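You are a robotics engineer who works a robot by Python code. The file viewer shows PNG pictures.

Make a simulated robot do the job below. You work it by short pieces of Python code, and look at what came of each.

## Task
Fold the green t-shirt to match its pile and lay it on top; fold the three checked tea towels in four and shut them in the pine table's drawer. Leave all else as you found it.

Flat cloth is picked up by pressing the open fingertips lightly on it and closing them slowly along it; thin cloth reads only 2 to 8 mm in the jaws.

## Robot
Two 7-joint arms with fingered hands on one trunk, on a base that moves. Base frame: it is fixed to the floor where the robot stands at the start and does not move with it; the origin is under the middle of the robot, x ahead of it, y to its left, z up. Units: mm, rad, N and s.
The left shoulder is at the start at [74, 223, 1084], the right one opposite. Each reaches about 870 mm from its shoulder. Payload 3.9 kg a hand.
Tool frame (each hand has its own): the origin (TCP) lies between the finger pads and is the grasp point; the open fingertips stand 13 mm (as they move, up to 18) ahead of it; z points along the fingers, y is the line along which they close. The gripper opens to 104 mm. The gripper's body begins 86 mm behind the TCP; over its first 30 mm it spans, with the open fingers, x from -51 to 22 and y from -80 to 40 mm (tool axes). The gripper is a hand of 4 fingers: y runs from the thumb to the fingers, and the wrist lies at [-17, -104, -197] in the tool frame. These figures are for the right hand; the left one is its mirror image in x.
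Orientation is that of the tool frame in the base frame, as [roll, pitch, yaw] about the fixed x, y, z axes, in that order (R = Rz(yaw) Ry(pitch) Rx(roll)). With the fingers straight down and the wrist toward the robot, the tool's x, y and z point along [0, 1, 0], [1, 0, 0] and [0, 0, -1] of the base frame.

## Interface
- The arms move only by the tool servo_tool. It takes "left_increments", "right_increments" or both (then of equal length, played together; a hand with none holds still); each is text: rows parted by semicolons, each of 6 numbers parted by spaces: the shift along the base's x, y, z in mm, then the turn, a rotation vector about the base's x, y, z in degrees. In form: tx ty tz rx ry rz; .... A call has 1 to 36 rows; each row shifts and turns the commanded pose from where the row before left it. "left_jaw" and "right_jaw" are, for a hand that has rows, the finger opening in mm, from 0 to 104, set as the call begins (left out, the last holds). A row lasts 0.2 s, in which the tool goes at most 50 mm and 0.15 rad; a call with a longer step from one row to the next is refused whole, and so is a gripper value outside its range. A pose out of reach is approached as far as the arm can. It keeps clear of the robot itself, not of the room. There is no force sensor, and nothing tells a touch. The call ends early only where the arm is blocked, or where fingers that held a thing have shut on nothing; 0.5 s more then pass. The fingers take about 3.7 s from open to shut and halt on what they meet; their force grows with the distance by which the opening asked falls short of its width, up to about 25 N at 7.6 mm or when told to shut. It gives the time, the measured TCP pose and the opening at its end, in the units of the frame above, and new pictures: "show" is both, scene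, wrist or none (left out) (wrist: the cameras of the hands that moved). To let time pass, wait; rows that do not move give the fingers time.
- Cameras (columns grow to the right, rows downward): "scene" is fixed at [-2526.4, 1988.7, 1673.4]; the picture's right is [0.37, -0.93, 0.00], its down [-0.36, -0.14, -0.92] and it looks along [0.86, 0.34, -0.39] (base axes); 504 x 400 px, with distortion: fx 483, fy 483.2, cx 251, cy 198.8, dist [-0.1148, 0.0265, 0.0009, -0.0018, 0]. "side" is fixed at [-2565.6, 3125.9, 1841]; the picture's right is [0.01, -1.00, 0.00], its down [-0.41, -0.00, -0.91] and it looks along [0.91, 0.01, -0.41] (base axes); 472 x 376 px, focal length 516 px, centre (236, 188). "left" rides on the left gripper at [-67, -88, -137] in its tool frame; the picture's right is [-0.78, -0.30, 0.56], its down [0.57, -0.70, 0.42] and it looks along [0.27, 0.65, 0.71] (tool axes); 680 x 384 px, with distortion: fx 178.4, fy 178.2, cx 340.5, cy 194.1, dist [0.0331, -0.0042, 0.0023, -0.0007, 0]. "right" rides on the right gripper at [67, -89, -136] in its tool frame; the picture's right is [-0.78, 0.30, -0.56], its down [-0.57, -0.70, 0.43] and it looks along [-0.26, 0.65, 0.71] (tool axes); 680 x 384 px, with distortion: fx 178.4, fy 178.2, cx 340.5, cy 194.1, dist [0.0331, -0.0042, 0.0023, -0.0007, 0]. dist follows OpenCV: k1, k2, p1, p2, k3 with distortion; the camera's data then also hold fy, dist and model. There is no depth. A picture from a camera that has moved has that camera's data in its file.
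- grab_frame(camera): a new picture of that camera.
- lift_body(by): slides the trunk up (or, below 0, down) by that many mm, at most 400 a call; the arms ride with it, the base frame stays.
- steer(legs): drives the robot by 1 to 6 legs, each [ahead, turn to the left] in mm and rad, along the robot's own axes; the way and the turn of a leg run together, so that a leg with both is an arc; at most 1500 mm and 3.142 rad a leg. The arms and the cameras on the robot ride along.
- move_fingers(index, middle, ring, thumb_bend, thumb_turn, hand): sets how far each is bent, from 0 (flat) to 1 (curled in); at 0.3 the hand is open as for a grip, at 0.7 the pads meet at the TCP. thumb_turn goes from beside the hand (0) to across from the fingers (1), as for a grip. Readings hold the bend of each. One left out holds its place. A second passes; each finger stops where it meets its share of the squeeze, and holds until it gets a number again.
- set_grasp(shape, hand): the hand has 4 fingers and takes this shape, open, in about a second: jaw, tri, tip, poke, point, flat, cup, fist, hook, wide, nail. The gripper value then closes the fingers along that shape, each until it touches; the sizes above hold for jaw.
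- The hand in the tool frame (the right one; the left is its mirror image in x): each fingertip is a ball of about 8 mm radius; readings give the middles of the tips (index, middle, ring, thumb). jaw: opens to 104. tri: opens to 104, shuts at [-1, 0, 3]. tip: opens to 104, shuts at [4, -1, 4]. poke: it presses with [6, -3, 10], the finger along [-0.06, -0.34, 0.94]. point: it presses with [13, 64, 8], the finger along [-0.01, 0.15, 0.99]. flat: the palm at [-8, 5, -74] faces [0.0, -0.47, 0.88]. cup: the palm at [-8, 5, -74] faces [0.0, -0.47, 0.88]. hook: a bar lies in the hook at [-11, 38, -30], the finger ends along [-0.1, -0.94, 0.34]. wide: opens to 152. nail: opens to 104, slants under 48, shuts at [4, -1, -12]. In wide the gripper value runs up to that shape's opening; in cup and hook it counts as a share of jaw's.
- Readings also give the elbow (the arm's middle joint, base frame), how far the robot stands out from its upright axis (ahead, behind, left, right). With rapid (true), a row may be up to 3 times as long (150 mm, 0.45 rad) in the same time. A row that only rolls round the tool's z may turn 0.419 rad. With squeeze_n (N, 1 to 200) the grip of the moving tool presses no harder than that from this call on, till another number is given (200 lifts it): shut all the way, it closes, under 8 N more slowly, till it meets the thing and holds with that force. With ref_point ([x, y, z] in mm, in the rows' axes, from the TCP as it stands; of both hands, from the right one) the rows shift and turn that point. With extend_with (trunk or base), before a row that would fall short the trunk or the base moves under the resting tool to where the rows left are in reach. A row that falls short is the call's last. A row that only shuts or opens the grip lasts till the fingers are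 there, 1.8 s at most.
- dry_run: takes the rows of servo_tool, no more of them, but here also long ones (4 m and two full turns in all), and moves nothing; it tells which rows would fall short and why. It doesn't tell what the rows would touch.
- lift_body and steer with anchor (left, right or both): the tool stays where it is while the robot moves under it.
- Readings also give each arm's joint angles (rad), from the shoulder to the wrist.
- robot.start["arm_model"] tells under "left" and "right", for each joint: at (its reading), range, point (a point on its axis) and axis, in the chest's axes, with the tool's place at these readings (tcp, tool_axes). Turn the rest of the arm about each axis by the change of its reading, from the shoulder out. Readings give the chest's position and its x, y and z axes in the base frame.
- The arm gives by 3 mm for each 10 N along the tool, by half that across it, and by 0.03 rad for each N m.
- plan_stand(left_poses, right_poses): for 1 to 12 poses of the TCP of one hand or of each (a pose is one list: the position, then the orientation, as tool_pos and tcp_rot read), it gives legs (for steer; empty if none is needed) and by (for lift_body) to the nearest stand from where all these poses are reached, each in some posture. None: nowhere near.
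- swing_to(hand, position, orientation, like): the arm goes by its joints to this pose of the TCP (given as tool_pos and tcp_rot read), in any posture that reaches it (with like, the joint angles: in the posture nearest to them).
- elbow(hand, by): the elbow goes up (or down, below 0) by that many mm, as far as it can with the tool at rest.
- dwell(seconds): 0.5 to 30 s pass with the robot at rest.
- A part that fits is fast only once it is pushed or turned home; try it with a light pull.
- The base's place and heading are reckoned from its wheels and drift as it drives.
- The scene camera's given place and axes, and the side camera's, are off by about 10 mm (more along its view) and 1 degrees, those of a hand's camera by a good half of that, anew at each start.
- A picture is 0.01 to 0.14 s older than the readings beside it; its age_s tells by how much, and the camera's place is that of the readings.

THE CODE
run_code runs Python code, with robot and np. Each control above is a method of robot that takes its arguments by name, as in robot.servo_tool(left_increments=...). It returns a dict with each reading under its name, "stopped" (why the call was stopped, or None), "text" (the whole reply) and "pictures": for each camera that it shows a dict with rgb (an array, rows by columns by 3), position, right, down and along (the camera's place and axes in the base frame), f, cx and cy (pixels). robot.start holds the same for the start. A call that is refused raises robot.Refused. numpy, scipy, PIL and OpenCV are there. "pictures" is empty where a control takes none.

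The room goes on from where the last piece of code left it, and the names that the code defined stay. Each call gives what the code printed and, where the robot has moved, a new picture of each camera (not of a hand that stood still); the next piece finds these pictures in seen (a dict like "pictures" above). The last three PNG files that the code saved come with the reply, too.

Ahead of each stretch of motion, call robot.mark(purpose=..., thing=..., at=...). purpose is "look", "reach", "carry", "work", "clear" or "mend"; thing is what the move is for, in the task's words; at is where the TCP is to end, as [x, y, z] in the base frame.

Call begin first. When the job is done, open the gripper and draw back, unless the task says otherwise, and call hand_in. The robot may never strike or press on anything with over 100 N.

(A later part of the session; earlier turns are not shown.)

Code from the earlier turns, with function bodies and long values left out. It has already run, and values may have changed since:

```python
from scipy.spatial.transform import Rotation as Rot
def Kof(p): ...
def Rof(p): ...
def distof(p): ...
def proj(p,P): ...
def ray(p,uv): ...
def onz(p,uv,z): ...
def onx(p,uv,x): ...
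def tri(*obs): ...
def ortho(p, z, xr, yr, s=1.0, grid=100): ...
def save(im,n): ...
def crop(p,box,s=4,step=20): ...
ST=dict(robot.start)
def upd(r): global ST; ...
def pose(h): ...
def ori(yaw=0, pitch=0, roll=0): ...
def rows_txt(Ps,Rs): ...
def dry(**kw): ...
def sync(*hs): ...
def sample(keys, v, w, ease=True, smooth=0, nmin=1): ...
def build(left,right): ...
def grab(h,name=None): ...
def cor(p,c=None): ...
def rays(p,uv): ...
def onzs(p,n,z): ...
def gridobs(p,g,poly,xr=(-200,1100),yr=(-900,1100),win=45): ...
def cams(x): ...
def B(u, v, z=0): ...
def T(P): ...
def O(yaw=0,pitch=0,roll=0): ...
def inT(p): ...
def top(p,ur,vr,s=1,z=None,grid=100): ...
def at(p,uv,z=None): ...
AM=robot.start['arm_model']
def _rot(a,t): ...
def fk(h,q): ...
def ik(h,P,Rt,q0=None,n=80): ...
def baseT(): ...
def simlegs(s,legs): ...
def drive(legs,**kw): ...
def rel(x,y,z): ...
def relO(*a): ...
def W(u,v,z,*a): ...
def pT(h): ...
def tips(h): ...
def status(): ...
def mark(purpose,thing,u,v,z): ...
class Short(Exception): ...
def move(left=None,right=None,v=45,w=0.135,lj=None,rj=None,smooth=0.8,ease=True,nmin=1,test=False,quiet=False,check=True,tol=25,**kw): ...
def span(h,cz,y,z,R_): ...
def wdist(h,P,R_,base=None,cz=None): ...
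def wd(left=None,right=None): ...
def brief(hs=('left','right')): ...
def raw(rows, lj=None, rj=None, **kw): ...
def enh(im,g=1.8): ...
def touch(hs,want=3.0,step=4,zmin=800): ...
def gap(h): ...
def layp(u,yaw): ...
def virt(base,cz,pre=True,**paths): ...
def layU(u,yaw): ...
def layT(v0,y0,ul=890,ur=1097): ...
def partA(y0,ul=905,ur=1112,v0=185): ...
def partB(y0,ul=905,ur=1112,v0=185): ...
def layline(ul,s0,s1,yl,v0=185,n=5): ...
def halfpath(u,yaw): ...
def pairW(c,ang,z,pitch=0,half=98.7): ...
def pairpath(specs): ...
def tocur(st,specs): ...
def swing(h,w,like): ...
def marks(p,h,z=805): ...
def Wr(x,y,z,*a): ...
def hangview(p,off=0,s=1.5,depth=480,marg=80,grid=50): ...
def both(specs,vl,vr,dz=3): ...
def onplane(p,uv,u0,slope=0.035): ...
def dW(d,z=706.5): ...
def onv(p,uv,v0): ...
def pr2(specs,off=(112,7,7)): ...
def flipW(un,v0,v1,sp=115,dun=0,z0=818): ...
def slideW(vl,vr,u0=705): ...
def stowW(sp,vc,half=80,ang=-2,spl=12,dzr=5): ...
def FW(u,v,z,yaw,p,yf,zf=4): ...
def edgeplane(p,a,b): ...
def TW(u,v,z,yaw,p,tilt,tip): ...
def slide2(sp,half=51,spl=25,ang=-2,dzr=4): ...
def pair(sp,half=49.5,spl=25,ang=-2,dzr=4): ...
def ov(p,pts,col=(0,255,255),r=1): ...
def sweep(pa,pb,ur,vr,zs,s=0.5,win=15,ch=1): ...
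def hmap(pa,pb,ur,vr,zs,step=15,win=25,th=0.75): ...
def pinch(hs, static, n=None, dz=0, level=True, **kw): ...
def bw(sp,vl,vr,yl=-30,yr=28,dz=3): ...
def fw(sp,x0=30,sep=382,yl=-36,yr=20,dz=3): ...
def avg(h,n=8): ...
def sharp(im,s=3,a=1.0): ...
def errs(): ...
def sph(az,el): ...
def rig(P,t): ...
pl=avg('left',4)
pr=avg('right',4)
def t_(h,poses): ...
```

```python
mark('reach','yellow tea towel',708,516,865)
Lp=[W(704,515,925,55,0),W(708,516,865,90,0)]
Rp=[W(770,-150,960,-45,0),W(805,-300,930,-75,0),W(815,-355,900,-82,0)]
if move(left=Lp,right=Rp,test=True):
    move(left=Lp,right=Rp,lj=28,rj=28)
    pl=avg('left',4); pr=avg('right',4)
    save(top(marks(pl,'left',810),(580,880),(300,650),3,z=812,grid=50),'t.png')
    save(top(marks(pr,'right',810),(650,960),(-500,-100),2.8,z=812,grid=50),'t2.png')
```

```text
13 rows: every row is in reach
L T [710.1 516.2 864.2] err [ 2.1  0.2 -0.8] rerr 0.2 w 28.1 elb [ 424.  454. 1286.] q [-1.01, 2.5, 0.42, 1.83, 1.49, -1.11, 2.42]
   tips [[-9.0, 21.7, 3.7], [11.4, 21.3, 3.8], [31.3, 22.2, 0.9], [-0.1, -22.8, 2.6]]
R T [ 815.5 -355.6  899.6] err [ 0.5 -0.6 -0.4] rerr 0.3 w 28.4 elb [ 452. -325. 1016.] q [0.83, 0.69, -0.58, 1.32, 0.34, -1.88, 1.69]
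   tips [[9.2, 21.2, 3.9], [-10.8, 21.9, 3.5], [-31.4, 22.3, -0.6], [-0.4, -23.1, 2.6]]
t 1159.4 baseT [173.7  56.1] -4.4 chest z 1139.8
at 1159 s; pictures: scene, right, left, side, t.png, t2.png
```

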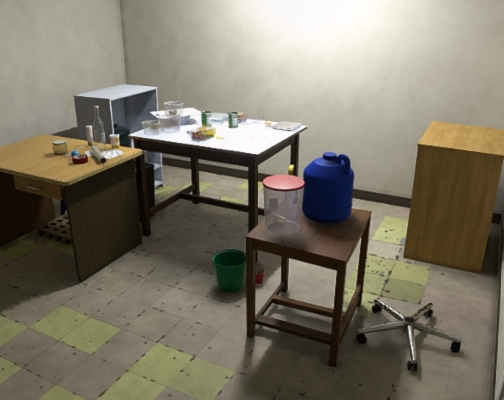

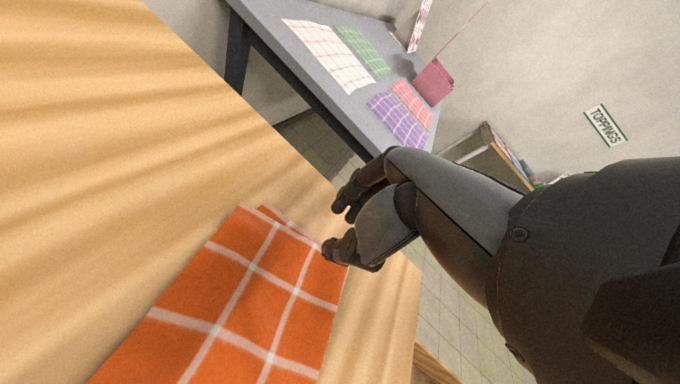

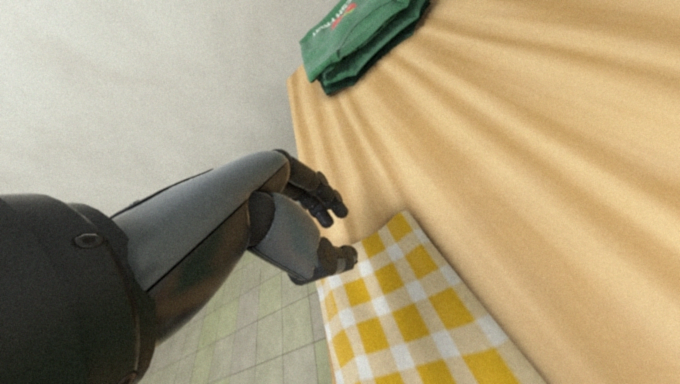

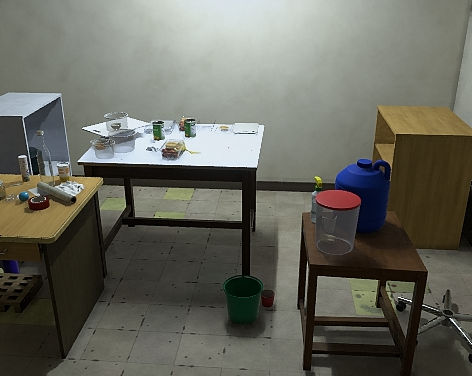

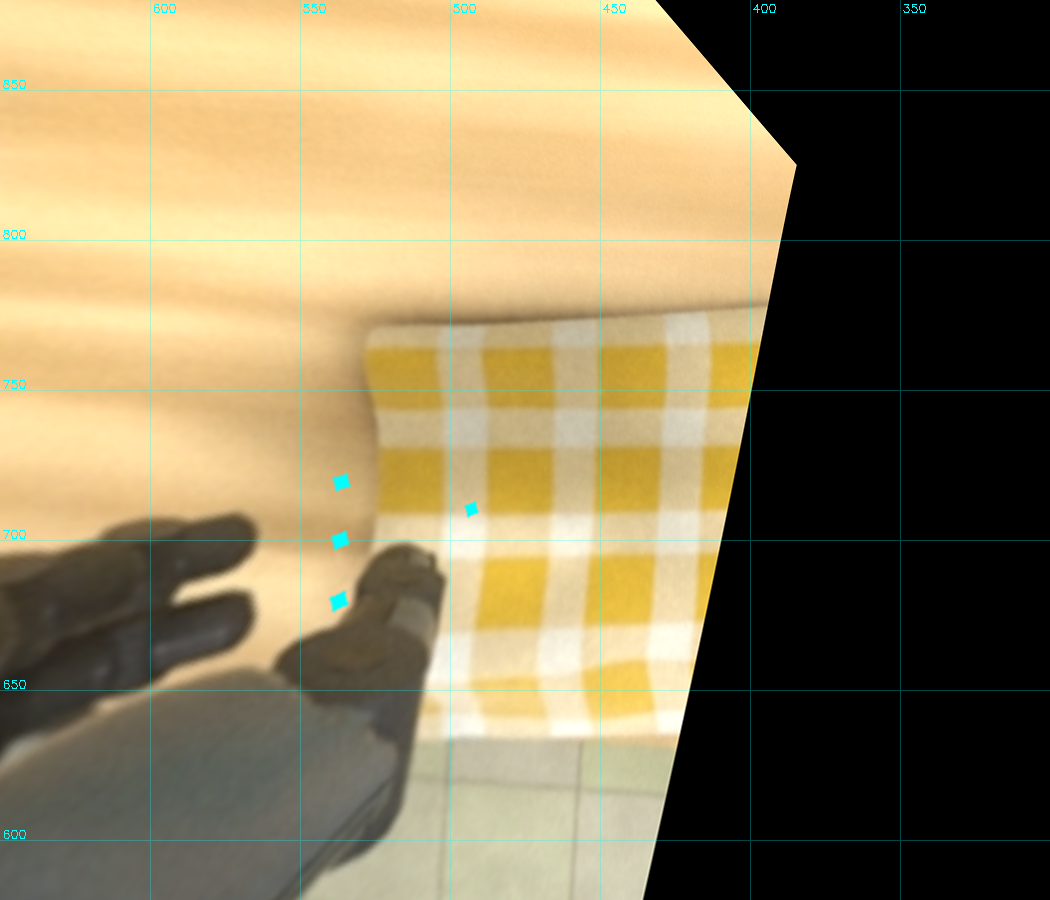

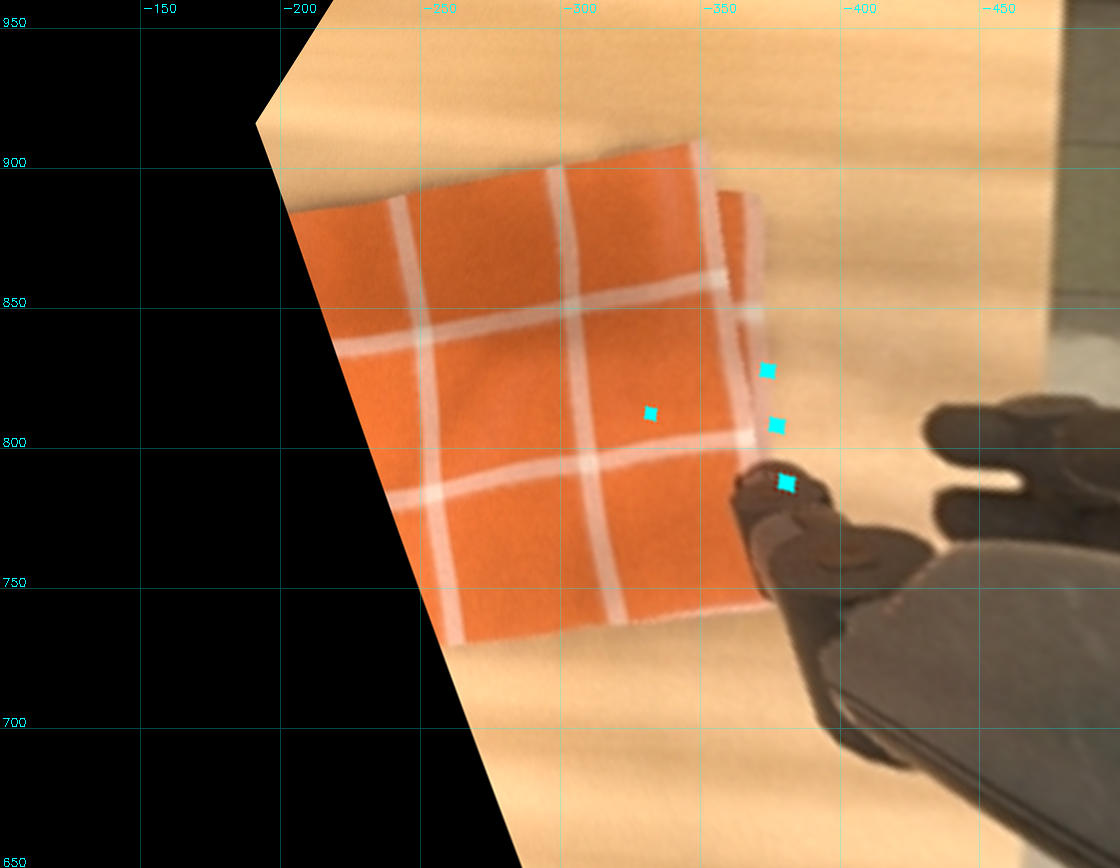

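```python
Yp=[W(706,470,880,90,0),W(707,400,950,90,0),W(709,300,980,90,0),W(711,215,945,90,0),W(712,150,885,90,0),W(713,104,832,90,0),W(713,50,826,90,0)]
ok=move(left=[W(706,514,816,90,0),W(706,501,814,90,0)]+Yp,test=True)
if ok:
    mark('reach','yellow tea towel',706,514,813)
    move(left=[W(706,514,819,90,0)],v=25,quiet=True)
    touch(['left'],want=4)
    pl=avg('left',4)
    save(crop(dict(pl,rgb=enh(pl['rgb'],0.8)),(240,130,480,384),4),'l.png')
```

```text
16 rows: left hand would fall short: row 9, 10, 11, 12, 13, 14, 15, 16 (row 9: joint 1, 2 at its end (1 is at the shoulder); short by 33.0 mm and 0.0 rad; another posture of the arm reaches the last pose; with extend_with the robot looks for a place from which the rows are in reach)
at 1159 s; pictures: scene, side
```

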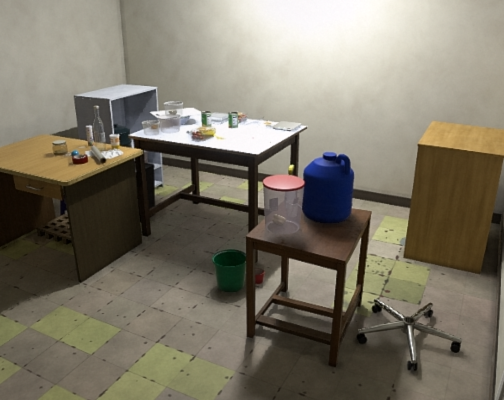

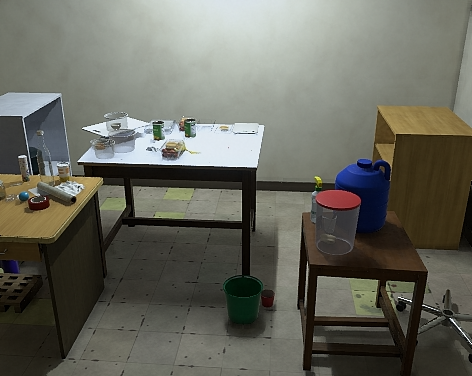

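```python
def Ypath(p1,p2,yaw=90):
    return [W(706,514,816,90,0),W(706,501,814,90,0),W(706,470,880,90,p1/2),W(707,400,950,yaw,p1),W(709,300,980,yaw,p1),W(711,215,945,yaw,p1),W(712,150,885,yaw,(p1+p2)/2),W(713,104,832,yaw,p2),W(713,50,826,yaw,p2)]
for cz in (1140,1200,1260,1320):
    for p1,p2 in ((0,0),(-15,-10),(-28,-15)):
        print(cz,p1,p2,virt((174,56,-4.4),cz,pre=False,left=Ypath(p1,p2)))
```

```text
1140 0 0 left hand would fall short: row 2, 6, 7, 8, 9 (row 2: joint 1, 2 at its end (1 is at the shoulder); short by 7.0 mm and 0.0 rad; another posture of th
1140 -15 -10 left hand would fall short: row 2, 6, 7, 8, 9 (row 2: joint 1, 2 at its end (1 is at the shoulder); short by 7.0 mm and 0.0 rad; another posture of th
1140 -28 -15 left hand would fall short: row 2, 7, 8, 9 (row 2: joint 1, 2 at its end (1 is at the shoulder); short by 7.0 mm and 0.0 rad; another posture of the a
1200 0 0 left hand would fall short: row 1, 2, 3, 5, 6, 7, 8, 9 (row 1: joint 1, 2 at its end (1 is at the shoulder); short by 62.0 mm and 0.0 rad; another pos
1200 -15 -10 left hand would fall short: row 1, 2, 3, 6, 7, 8, 9 (row 1: joint 1, 2 at its end (1 is at the shoulder); short by 62.0 mm and 0.0 rad; another postur
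1200 -28 -15 left hand would fall short: row 1, 2, 3, 6, 7, 8, 9 (row 1: joint 1, 2 at its end (1 is at the shoulder); short by 62.0 mm and 0.0 rad; another postur
1260 0 0 left hand would fall short: row 1, 2, 3, 4, 5, 6, 7, 8, 9 (row 1: joint 1, 2 at its end (1 is at the shoulder); short by 123.0 mm and 0.0 rad; another
1260 -15 -10 left hand would fall short: row 1, 2, 3, 4, 5, 6, 7, 8, 9 (row 1: joint 1, 2 at its end (1 is at the shoulder); short by 123.0 mm and 0.0 rad; another
1260 -28 -15 left hand would fall short: row 1, 2, 3, 6, 7, 8, 9 (row 1: joint 1, 2 at its end (1 is at the shoulder); short by 123.0 mm and 0.0 rad; another postu
1320 0 0 left hand would fall short: row 1, 2, 3, 4, 5, 6, 7, 8, 9 (row 1: joint 1, 2 at its end (1 is at the shoulder); short by 184.0 mm and 0.0 rad; another
1320 -15 -10 left hand would fall short: row 1, 2, 3, 4, 5, 6, 7, 8, 9 (row 1: joint 1, 2 at its end (1 is at the shoulder); short by 184.0 mm and 0.0 rad; another
1320 -28 -15 left hand would fall short: row 1, 2, 3, 4, 5, 6, 7, 8, 9 (row 1: joint 1, 2 at its end (1 is at the shoulder); short by 184.0 mm and 0.0 rad; another
at 1159 s; pictures: scene, side
```

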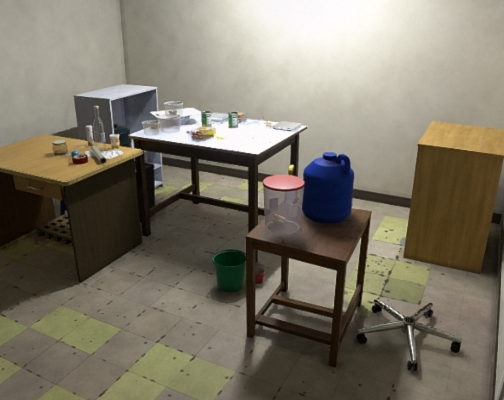

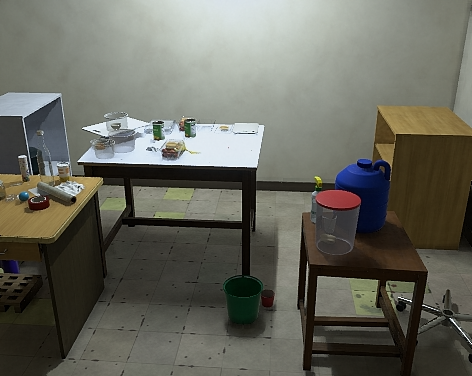

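```python
def toch(w,cz=None,base=None):
    C=np.array(ST['chest position'],float); A=np.array(ST['chest axes']).T
    if base is not None:
        b=baseT(); dth=np.radians(base[2])-b[2]; Rz=Rot.from_euler('z',dth).as_matrix()
        C=B(base[0],base[1],0)+Rz@(C-B(b[0],b[1],0)); A=Rz@A
    if cz is not None: C[2]=cz
    return A.T@(w[0]-C), Rot.from_matrix(A.T@w[1].as_matrix())
rng=np.random.default_rng(0)
def postures(h,w,cz=None,base=None,n=40):
    lo,hi=np.array(AM[h]['range']).T; P,R_=toch(w,cz,base); out=[]
    for _ in range(n):
        q,e,el=ik(h,P,R_,rng.uniform(lo,hi),120)
        if e<1 and all(np.abs(q-o[0]).max()>0.45 for o in out): out.append((q,el))
    return out
def follow(h,q,path,cz=None,base=None):
    es=[];qs=[]
    for w in path:
        P,R_=toch(w,cz,base); q,e,el=ik(h,P,R_,q); es.append(e); qs.append(q)
    return np.array(es),np.array(qs)
path=Ypath(0,0)
for q,el in postures('left',W(708,516,865,90,0)):
    es,qs=follow('left',q,path)
    print(q.round(2),el.round(),es.round(),qs[-2].round(2))
print(follow('left',ST['left_joint angles'],path))
```

```text
[ 2.   1.4 -2.5  1.6 -1.7  1.2 -1. ] [227. 447. 135.] [0. 0. 0. 0. 0. 0. 0. 0. 0.] [ 1.9  0.4 -2.1  1.3 -1.3  1.5 -0.5]
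[ 0.2  1.   0.1  1.7 -2.8  2.  -1.6] [ 156.  466. -137.] [0. 0. 0. 0. 0. 0. 0. 0. 0.] [ 1.4  0.6 -1.5  1.3 -1.8  1.9 -0.5]
[ 2.1  0.1  2.5  1.9  0.8  0.4 -2.4] [351. 150. 136.] [ 0.  0.  0.  0. 23. 61. 79. 75. 63.] [ 1.8 -0.4  2.5  0.8  0.5  1.6 -1.3]
[-1.   2.5  0.4  1.9  1.5 -1.1  2.4] [221. 410. 152.] [ 10.  12.   0.   0.  10.  59. 109. 152. 185.] [-1.1  2.5  1.   2.3  1.5 -1.1  3. ]
[ 1.9 -0.1  2.4  1.6 -2.3 -0.6  1. ] [356. 101.  46.] [  0.   0.   0.   8.  50.  85. 101.  87.  69.] [ 1.6 -0.4  2.5  0.3 -2.8 -1.8  2.2]
[ 0.7 -0.2  1.   1.9  2.1  1.6 -2.6] [ 261.  164. -218.] [ 0.  0.  0.  0. 25. 49. 49. 41. 51.] [ 0.3 -0.4 -0.1  1.8  2.1  2.  -1.7]
[ 0.4  0.2  0.3  1.7 -0.6 -1.9  1.2] [ 209.  286. -250.] [ 0.  0.  0.  0. 21. 47. 47. 39. 49.] [ 0.4 -0.4 -0.3  1.4 -0.9 -2.   1.8]
[ 1.9  1.5 -2.5  2.   1.2 -1.3  2.5] [208. 462. 124.] [0. 0. 0. 0. 0. 0. 0. 0. 0.] [ 2.   0.4 -2.2  1.6  2.  -1.4  3. ]
[ 1.1 -0.4  1.5  1.6 -1.5 -1.2  0.8] [ 316.  101. -126.] [ 0.  0.  0.  0. 21. 47. 47. 39. 49.] [ 0.4 -0.4 -0.3  1.4 -0.9 -2.   1.8]
[ 0.2  1.1 -0.3  1.9  0.5 -2.   1.9] [ 152.  467. -138.] [0. 0. 0. 0. 0. 0. 4. 7. 8.] [ 1.3  0.6 -1.5  1.7  1.3 -2.   3. ]
[ 0.7  1.5 -0.9  1.6 -2.1  1.6 -1.2] [175. 497.  15.] [0. 0. 0. 0. 0. 0. 0. 0. 0.] [ 1.4  0.6 -1.5  1.3 -1.8  1.9 -0.5]
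[ 1.   1.6 -1.3  2.   1.1 -1.6  2.3] [173. 496.  40.] [0. 0. 0. 0. 0. 0. 4. 7. 8.] [ 1.3  0.6 -1.5  1.7  1.3 -2.   3. ]
[ 0.6 -0.1  0.7  1.6 -1.  -1.6  0.9] [ 257.  186. -225.] [ 0.  0.  0.  0. 21. 47. 47. 39. 49.] [ 0.4 -0.4 -0.3  1.4 -0.9 -2.   1.8]
[ 0.6  1.5 -0.9  1.9  1.  -1.7  2.3] [162. 501.  -3.] [0. 0. 0. 0. 0. 0. 4. 7. 8.] [ 1.3  0.6 -1.5  1.7  1.3 -2.   3. ]
(array([  9.6,  11.9,   0.3,   0.1,  10.3,  58.8, 108.6, 151.9, 184.7]), array([[-1.1,  2.5,  0.4,  1.8,  1.4, -1. ,  2.5],
       [-1.1,  2.5,  0.4,  1.9,  1.4, -1. ,  2.6],
       [-1. ,  2.5,  0.5,  1.9,  1.5, -1.2,  2.5],
       [-0.8,  2.5,  0.6,  2. ,  1.7, -1.4,  2.5],
       [-1.1,  2.5,  1.1,  2. ,  1.6, -1.7,  2.6],
       [-1.1,  2.5,  1.2,  2.1,  1.6, -1.5,  2.8],
       [-1.1,  2.5,  1.1,  2.2,  1.5, -1.3,  2.9],
       [-1.1,  2.5,  1. ,  2.3,  1.5, -1.1,  3. ],
       [-1.1,  2.5,  1. ,  2.3,  1.5, -1. ,  3. ]]))
at 1159 s; pictures: none, as the robot has not moved
```

```python
mark('reach','yellow tea towel',708,516,865)
r=upd(robot.elbow(hand='left',by=-180)); print(r['stopped']); status()
for a in ((0,0,90),(-8,-5,88),(-15,-10,86)):
    print(a,end=' '); move(left=Ypath(*a),test=True)
```

```text
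None
L T [710.8 515.1 864.6] err [ 2.8 -0.9 -0.4] rerr 0.3 w 28.1 elb [ 413.  477. 1265.] q [-1.13, 2.4, 0.6, 1.82, 1.4, -1.21, 2.4]
   tips [[-9.0, 21.7, 3.7], [11.4, 21.3, 3.8], [31.3, 22.2, 0.9], [-0.1, -22.8, 2.6]]
R T [ 815.9 -355.2  899.3] err [ 0.9 -0.2 -0.7] rerr 0.2 w 28.4 elb [ 452. -325. 1015.] q [0.84, 0.68, -0.58, 1.32, 0.34, -1.89, 1.69]
   tips [[9.2, 21.2, 3.9], [-10.8, 21.9, 3.5], [-31.4, 22.3, -0.6], [-0.4, -23.1, 2.6]]
t 1160.2 baseT [173.7  56.1] -4.4 chest z 1139.2
(0, 0, 90) 16 rows: left hand would fall short: row 9, 10, 11, 12, 13, 14, 15, 16 (row 9: joint 1, 2 at its end (1 is at the shoulder); short by 33.0 mm and 0.0 rad; another posture of the arm reaches the last pose; with extend_with the robot looks for a place from which the rows are in reach)
(-8, -5, 88) 16 rows: left hand would fall short: row 10, 11, 12, 13, 14, 15, 16 (row 10: joint 1, 2 at its end (1 is at the shoulder); short by 42.0 mm and 0.0 rad; another posture of the arm reaches the last pose; with extend_with the robot looks for a place from which the rows are in reach)
(-15, -10, 86) 16 rows: left hand would fall short: row 10, 11, 12, 13, 14, 15, 16 (row 10: joint 1, 2 at its end (1 is at the shoulder); short by 15.0 mm and 0.0 rad; another posture of the arm reaches the last pose; with extend_with the robot looks for a place from which the rows are in reach)
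at 1160 s; pictures: scene, side
```

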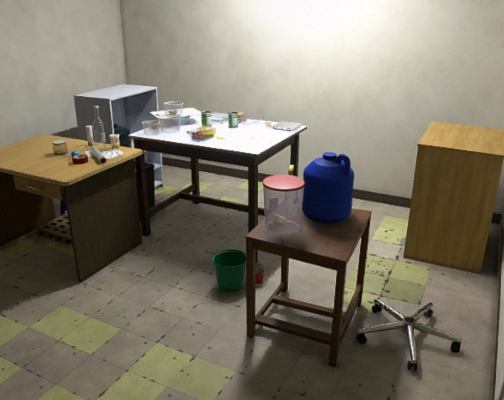

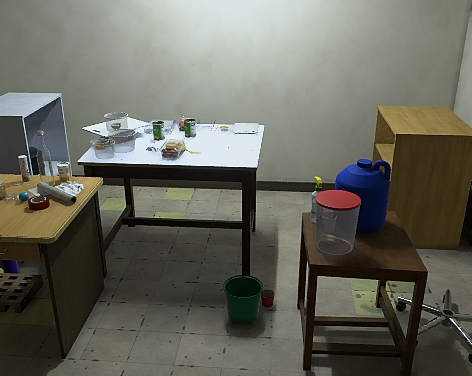

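```python
def simswing(h,q1):
    q0=np.array(ST[h+'_joint angles']); C=np.array(ST['chest position']); A=np.array(ST['chest axes']).T
    for s in np.linspace(0,1,9):
        p,Rm,pts,_=fk(h,q0+(q1-q0)*s); print(T(C+A@p).round(),'wrist',T(C+A@pts[6]).round(),'elb',T(C+A@pts[3]).round())
P,R_=toch(W(708,516,890,90,0)); q1,e,el=ik('left',P,R_,[0.6,1.5,-0.9,1.9,1.0,-1.7,2.3]); print(q1.round(2),e)
simswing('left',q1)
```

```text
[ 0.6  1.6 -0.9  2.   1.  -1.7  2.2] 0.028095417632684912
[712. 515. 866.] wrist [ 694.  444. 1018.] elb [ 413.  477. 1266.]
[702. 575. 914.] wrist [ 683.  491. 1060.] elb [ 381.  493. 1279.]
[683. 619. 943.] wrist [ 666.  528. 1085.] elb [ 350.  510. 1278.]
[663. 645. 952.] wrist [ 649.  553. 1094.] elb [ 326.  525. 1266.]
[651. 652. 944.] wrist [ 640.  563. 1088.] elb [ 312.  539. 1244.]
[650. 641. 927.] wrist [ 640.  558. 1074.] elb [ 309.  549. 1218.]
[661. 612. 908.] wrist [ 651.  535. 1058.] elb [ 319.  554. 1190.]
[682. 569. 894.] wrist [ 670.  497. 1046.] elb [ 341.  553. 1167.]
[708. 516. 890.] wrist [ 691.  445. 1043.] elb [ 372.  545. 1151.]
at 1160 s; pictures: none, as the robot has not moved
```

```python
mark('reach','yellow tea towel',708,516,885)
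swing('left',W(708,516,885,90,0),q1); status()
for a in ((0,0,90),(-8,-5,88),(-15,-10,86)):
    print(a,end=' '); move(left=Ypath(*a),test=True)
```

```text
None
L T [708.3 516.4 884.5] err [0. 0. 0.] rerr 0.0 w 28.1 elb [ 372.  545. 1143.] q [0.58, 1.55, -0.83, 1.95, 0.98, -1.71, 2.24]
   tips [[-9.0, 21.7, 3.7], [11.4, 21.3, 3.8], [31.3, 22.2, 0.9], [-0.1, -22.8, 2.6]]
R T [ 815.6 -355.1  899.9] err [0. 0. 0.] rerr 0.0 w 28.4 elb [ 452. -326. 1016.] q [0.84, 0.69, -0.59, 1.32, 0.34, -1.89, 1.7]
   tips [[9.2, 21.2, 3.9], [-10.8, 21.9, 3.5], [-31.4, 22.3, -0.6], [-0.4, -23.1, 2.6]]
t 1163.8 baseT [173.7  56.1] -4.4 chest z 1139.3
(0, 0, 90) 17 rows: every row is in reach
(-8, -5, 88) 17 rows: every row is in reach
(-15, -10, 86) 17 rows: every row is in reach
at 1164 s; pictures: scene, left, side
```

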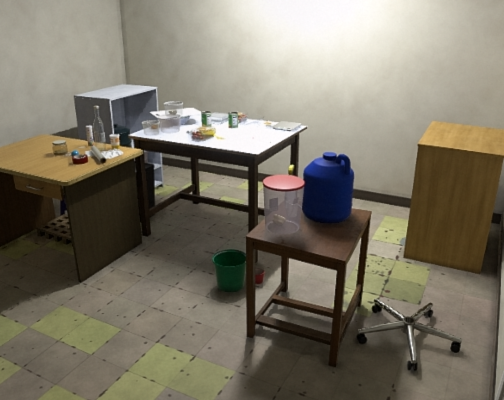

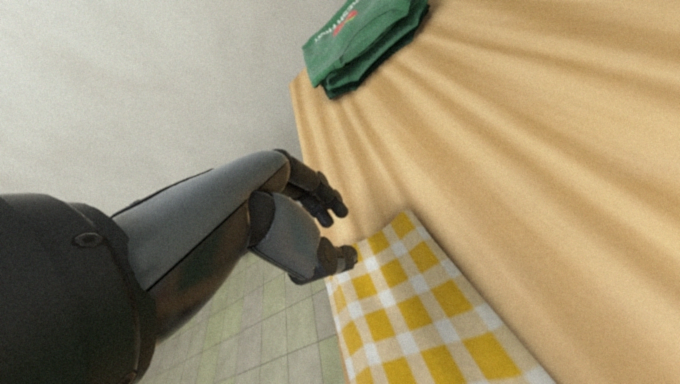

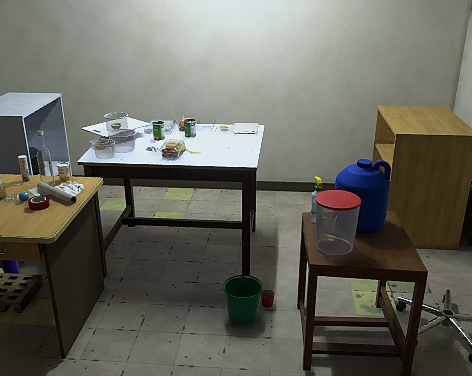

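```python
mark('reach','yellow tea towel',706,514,813)
move(left=[W(706,514,850,90,-3),W(706,514,819,90,-4)],v=28,quiet=True)
touch(['left'],want=4)
print(tips('left').round())
pl=avg('left',4)
save(crop(dict(pl,rgb=enh(pl['rgb'],0.8)),(240,130,480,384),4),'l.png')
```

```text
L cmd z 811.0 err [0.1 0.3 3.7] rot [ 0.2 -0.2  0.1] w 28.1 tips [[-9.1, 21.8, 3.2], [10.2, 21.5, 2.8], [31.3, 22.2, 0.9], [-0.1, -22.8, 2.6]] [0.6, 0.6, 0.59, 0.59, 1.0]
[[715. 536. 810.]
 [696. 536. 810.]
 [675. 536. 812.]
 [706. 491. 814.]]
at 1166 s; pictures: scene, left, side, l.png
```

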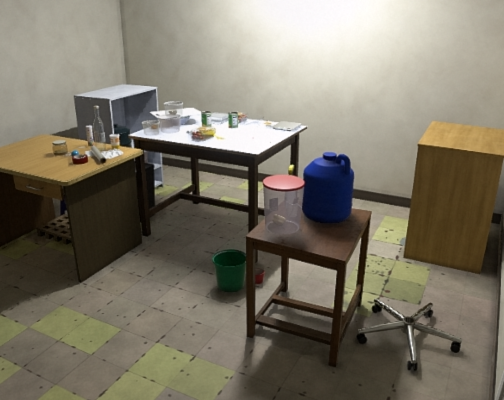

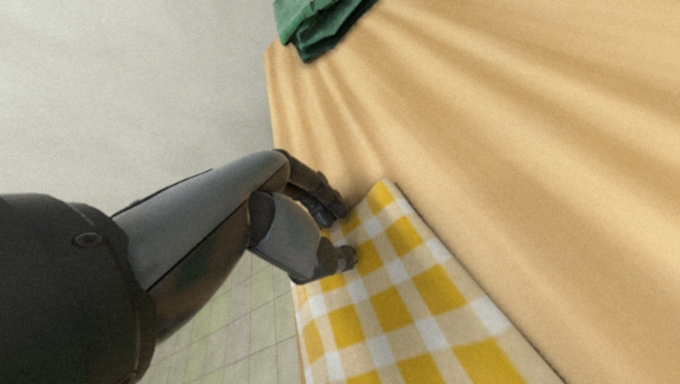

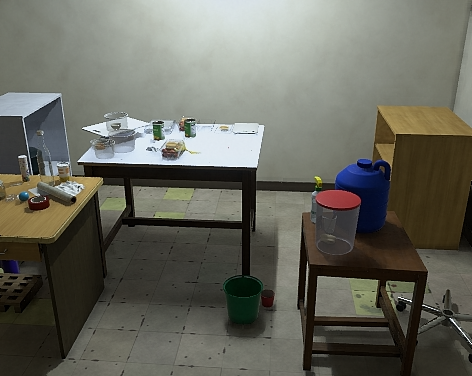

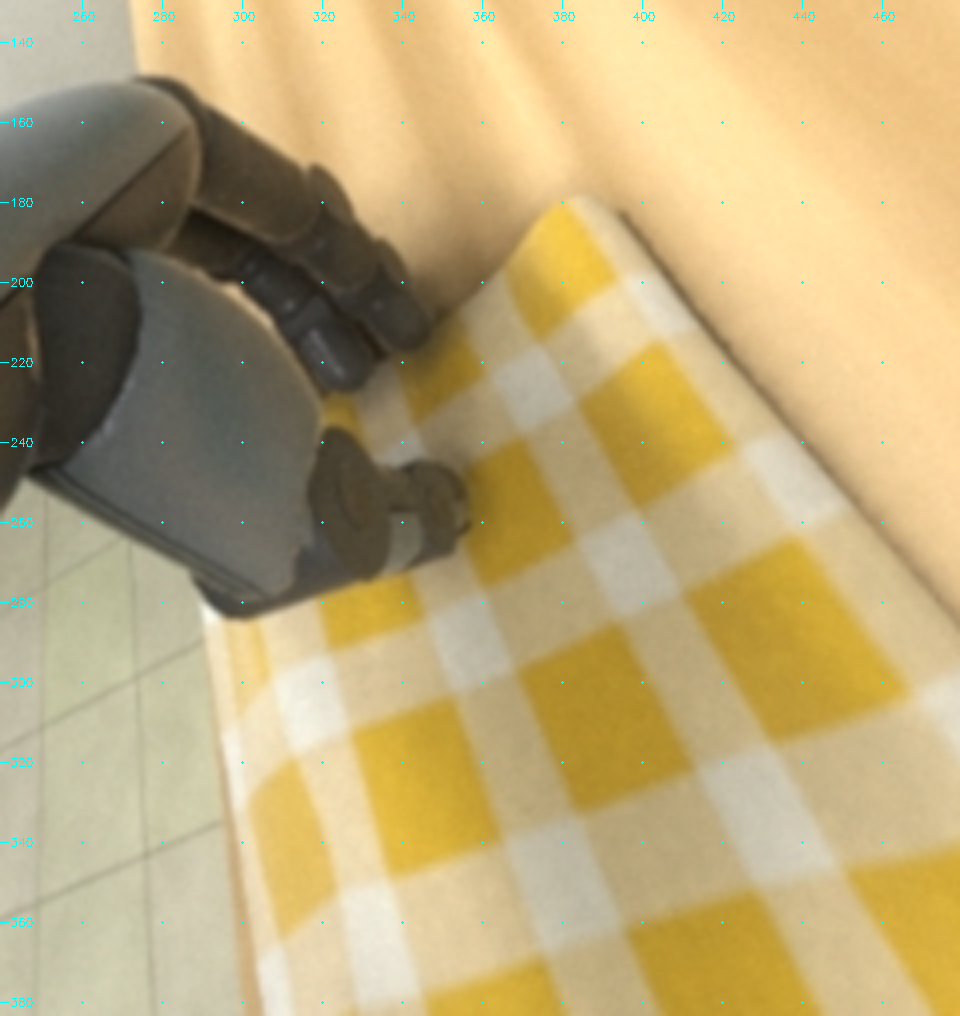

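```python
pinch(['left'],'thumb')
if max(gap('left'))>9:
    mark('work','yellow tea towel',706,475,875)
    move(left=[W(706,495,835,90,-3),W(706,475,875,90,-2)],v=22)
    print(gap('left'))
pl=avg('left',4); pr=avg('right',4)
save(crop(dict(pl,rgb=enh(pl['rgb'],0.8)),(240,130,480,384),4),'l.png')
```

```text
L cmd z 810.0 err [ 1.  -0.3  4.1] rot [-0.  -0.3 -0. ] w 0.0 tips [[-8.0, 1.5, 3.7], [10.4, -0.1, 4.6], [29.9, -0.2, 1.6], [0.7, -4.6, 2.2]] [0.7, 0.72, 0.72, 0.7, 1.0]
gap {'left': (6.1, 4.5)}
at 1168 s; pictures: scene, left, side, l.png
```

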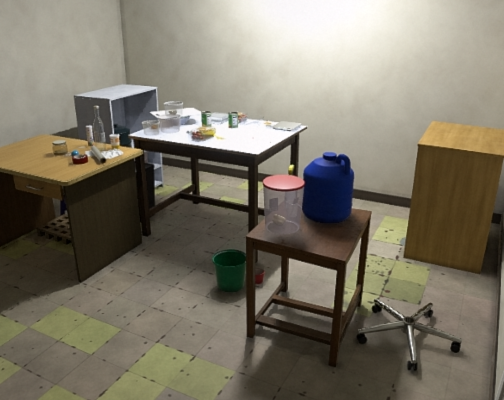

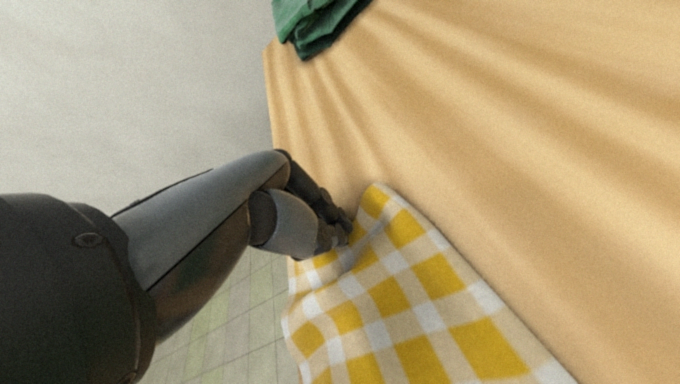

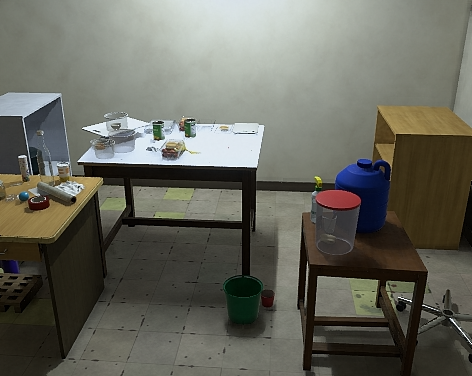

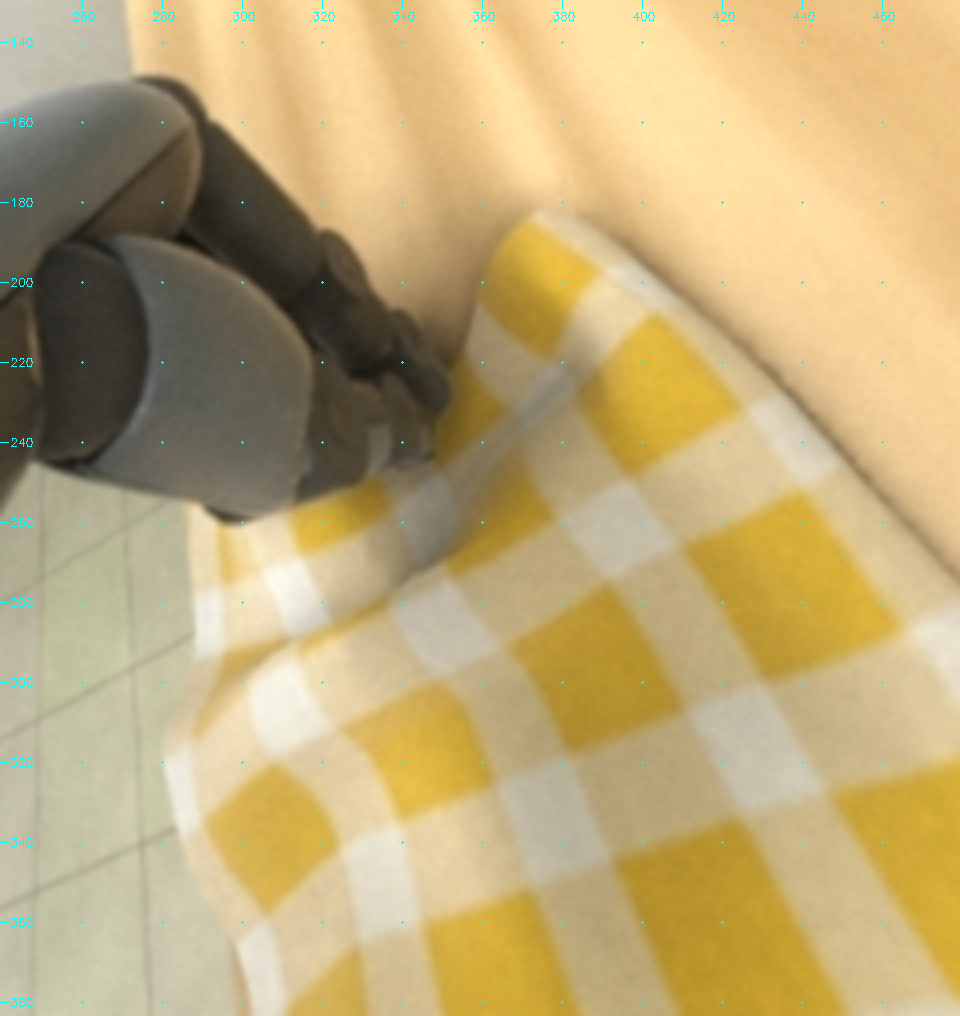

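```python
save(top(marks(pl,'left',808),(600,830),(380,580),4.5,z=808,grid=20),'t.png'); print(tips('left').round())
```

```text
[[715. 501. 810.]
 [697. 499. 809.]
 [677. 499. 812.]
 [706. 495. 812.]]
at 1168 s; pictures: t.png
```

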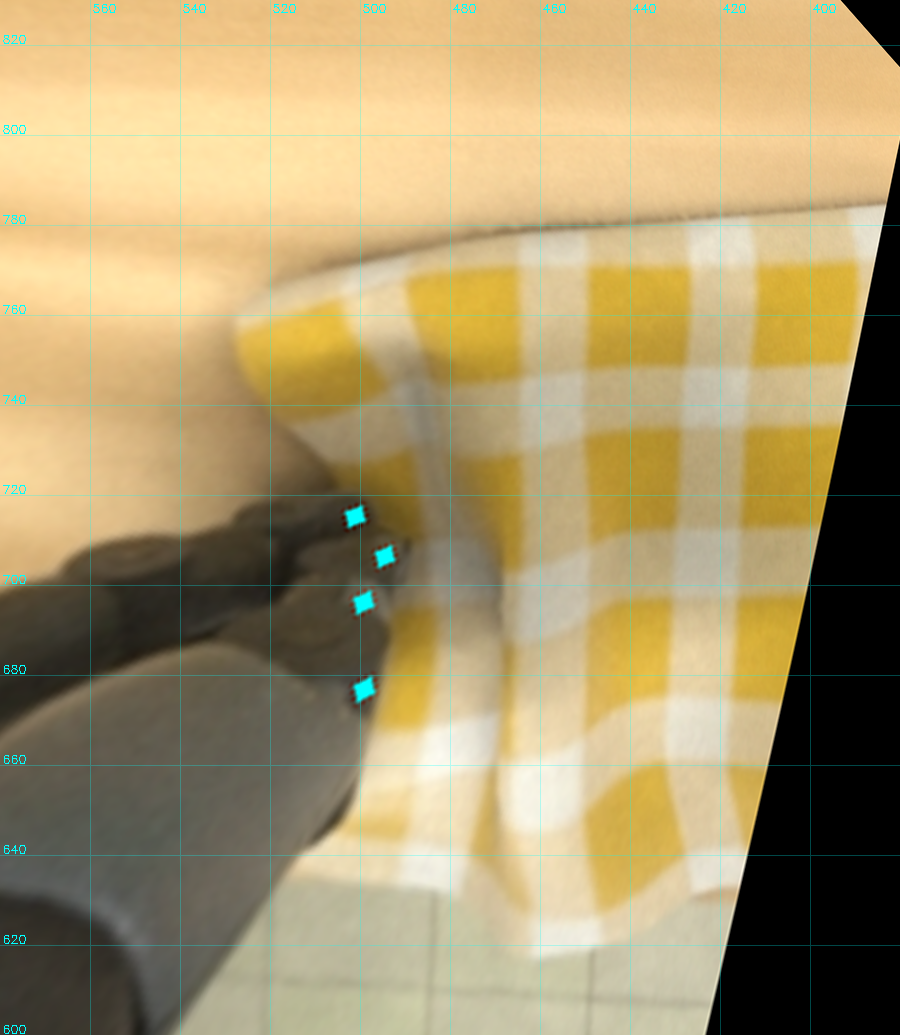

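```python
mark('mend','yellow tea towel',706,522,814)
move(left=[W(706,498,822,90,1),W(705,492,822,90,6),W(705,492,818,90,6)],v=12,quiet=True)
touch(['left'],want=2.8)
raw({'left':[(0,7,0)]*4})
move(left=[W(705,519,832,90,3)],v=15,lj=28,quiet=True)
raw({'left':[(0,0,0)]*2})
pl=avg('left',4); status()
save(top(marks(pl,'left',808),(600,830),(380,580),4.5,z=808,grid=20),'t.png'); print(tips('left').round())
```

```text
L cmd z 810.0 err [0.  0.4 4. ] rot [-0.   0.   0.1] w 0.0 tips [[-8.0, 1.5, 3.7], [10.4, -0.1, 4.6], [29.9, -0.2, 1.6], [0.7, -4.6, 2.2]] [0.7, 0.72, 0.72, 0.7, 1.0]
L T [704.7 518.9 832.4] err [-0.3 -0.1  0.4] rerr 0.3 w 27.0 elb [ 378.  541. 1116.] q [0.54, 1.46, -0.91, 1.91, 0.85, -1.68, 2.3]
   tips [[-8.6, 20.9, 3.9], [11.7, 22.0, 4.3], [31.0, 22.1, 0.7], [0.2, -22.6, 3.5]]
R T [ 815.7 -355.3  899.5] err [ 0.1 -0.2 -0.4] rerr 0.0 w 28.4 elb [ 452. -326. 1016.] q [0.84, 0.69, -0.59, 1.32, 0.34, -1.89, 1.7]
   tips [[9.2, 21.2, 3.9], [-10.8, 21.9, 3.5], [-31.4, 22.3, -0.6], [-0.4, -23.1, 2.6]]
t 1173.2 baseT [173.7  56.1] -4.4 chest z 1139.5
[[713. 540. 829.]
 [693. 541. 829.]
 [674. 541. 833.]
 [704. 497. 828.]]
at 1173 s; pictures: scene, left, side, t.png
```

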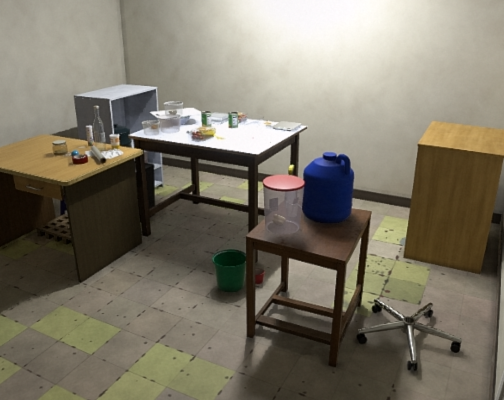

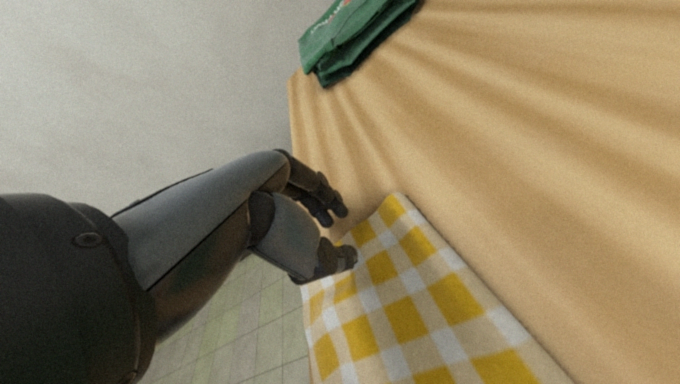

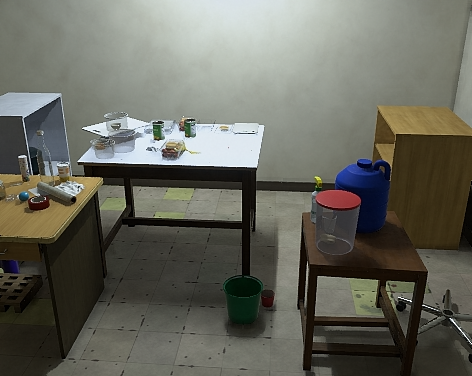

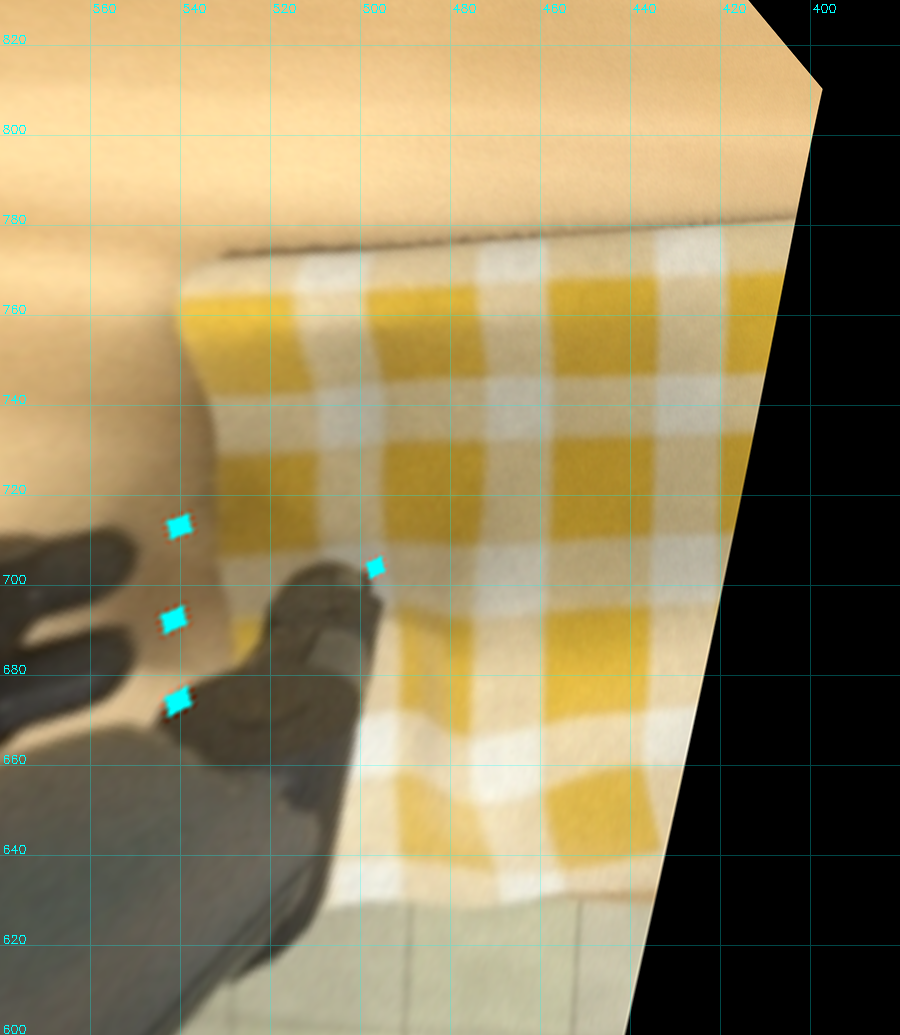

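```python
mark('reach','yellow tea towel',705,520,812)
move(left=[W(705,520,819,90,0.5)],v=15,quiet=True)
touch(['left'],want=4.2)
print(tips('left').round(1))
pinch(['left'],'thumb')
if max(gap('left'))>9:
    mark('work','yellow tea towel',706,480,875)
    move(left=[W(706,501,835,90,0),W(706,480,875,90,0)],v=22)
    print(gap('left'))
pl=avg('left',4); pr=avg('right',4)
save(crop(dict(pl,rgb=enh(pl['rgb'],0.8)),(240,130,480,384),4),'l.png')
```

```text
L cmd z 811.0 err [ 0.2 -0.1  3.1] rot [-0.1 -0.1 -0. ] w 27.0 tips [[-8.6, 20.9, 3.9], [11.7, 22.0, 4.3], [31.0, 22.1, 0.7], [0.2, -22.6, 3.5]] [0.59, 0.59, 0.6, 0.6, 1.0]
[[713.8 540.8 810.4]
 [693.5 541.9 809.9]
 [674.2 542.  813.5]
 [705.  497.3 810.4]]
L cmd z 810.9 err [ 0.4 -0.9  4.4] rot [-0.  -0.2 -0.1] w 0.0 tips [[-5.9, -4.2, 1.5], [10.9, 6.9, 5.9], [29.5, -0.5, 0.9], [0.9, -8.2, 3.6]] [0.73, 0.69, 0.72, 0.7, 1.0]
gap {'left': (4.0, 15.1)}
L T [705.9 479.7 875.8] err [-0.1 -0.3  0.8] rerr 0.1 w 0.0 elb [ 383.  541. 1130.] q [0.61, 1.49, -0.85, 2.0, 0.97, -1.78, 2.32]
   tips [[-5.9, -4.2, 1.5], [11.2, 7.1, 5.0], [29.5, -0.5, 0.9], [3.0, -7.1, 1.9]]
R T [ 815.9 -354.8  899.4] err [ 0.3  0.3 -0.5] rerr 0.0 w 28.4 elb [ 452. -326. 1016.] q [0.84, 0.69, -0.59, 1.32, 0.34, -1.89, 1.7]
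   tips [[9.2, 21.2, 3.9], [-10.8, 21.9, 3.5], [-31.4, 22.3, -0.6], [-0.4, -23.1, 2.6]]
t 1178.3 baseT [173.7  56.1] -4.4 chest z 1139.4
(2.9, 14.2)
at 1178 s; pictures: scene, left, side, l.png
```

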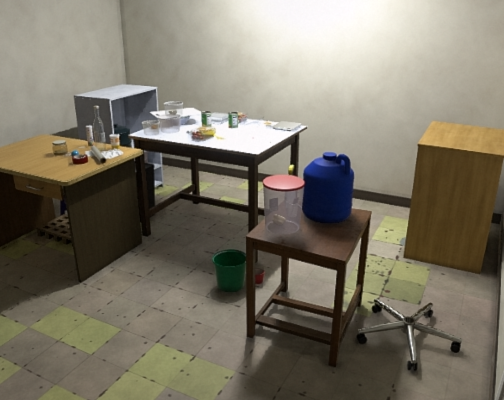

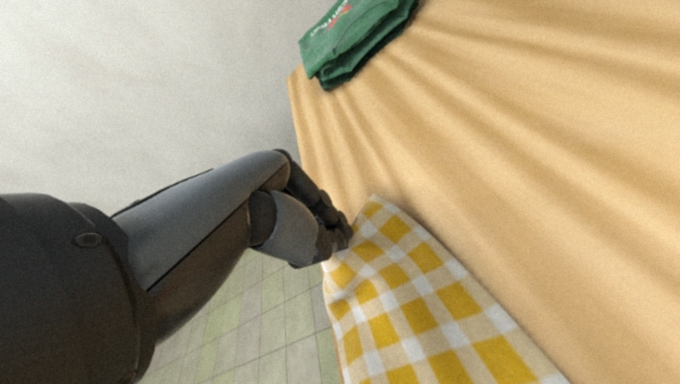

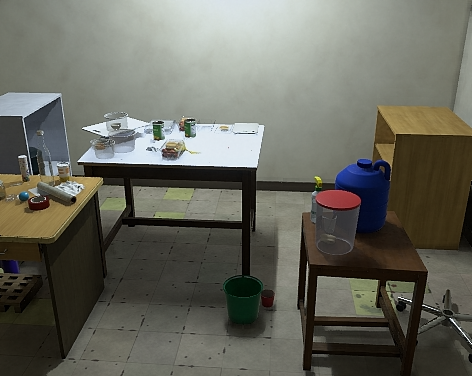

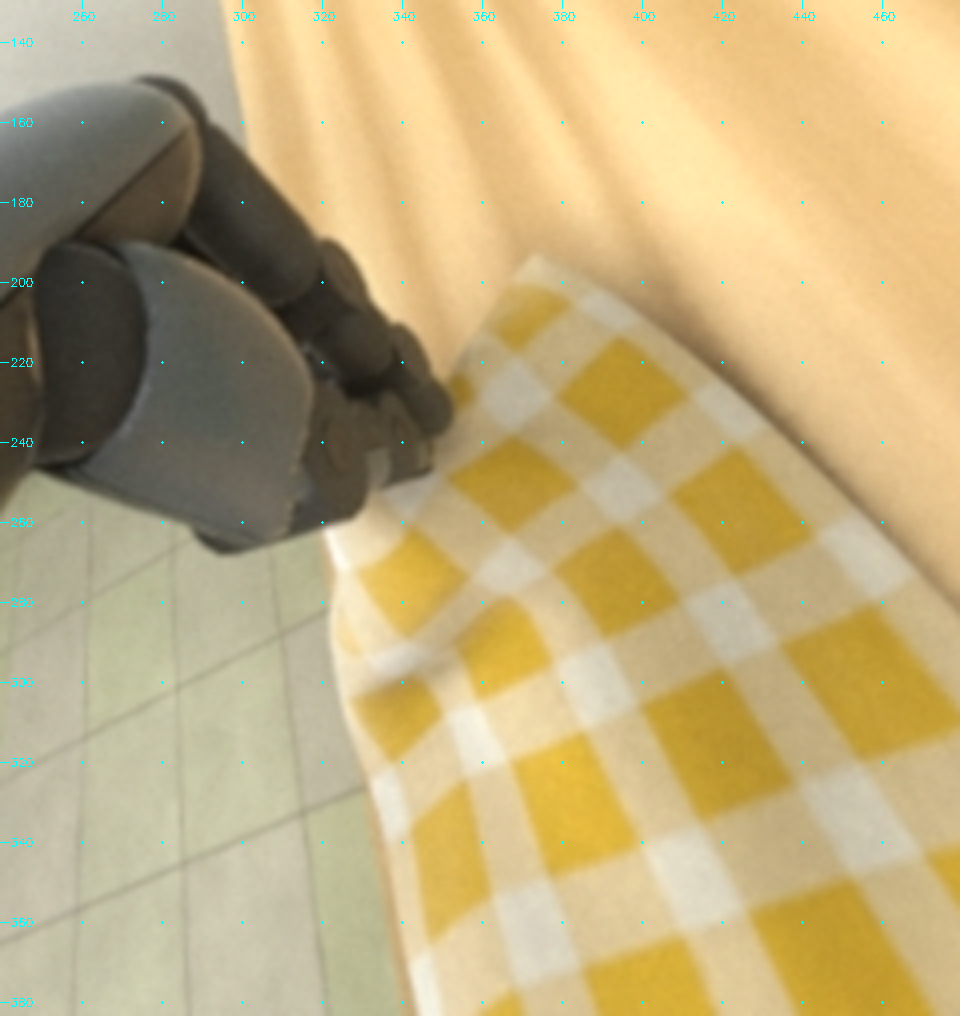

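```python
save(top(marks(pl,'left',808),(580,830),(330,600),3.5,z=808,grid=20),'t.png'); print(tips('left').round())
save(sharp(crop(dict(pl,rgb=enh(pl['rgb'],0.6)),(290,190,400,310),8),2) if False else crop(dict(pl,rgb=enh(pl['rgb'],0.6)),(290,190,400,310),8),'l.png')
```

```text
[[712. 475. 874.]
 [695. 487. 871.]
 [676. 479. 875.]
 [703. 473. 874.]]
at 1178 s; pictures: t.png, l.png
```

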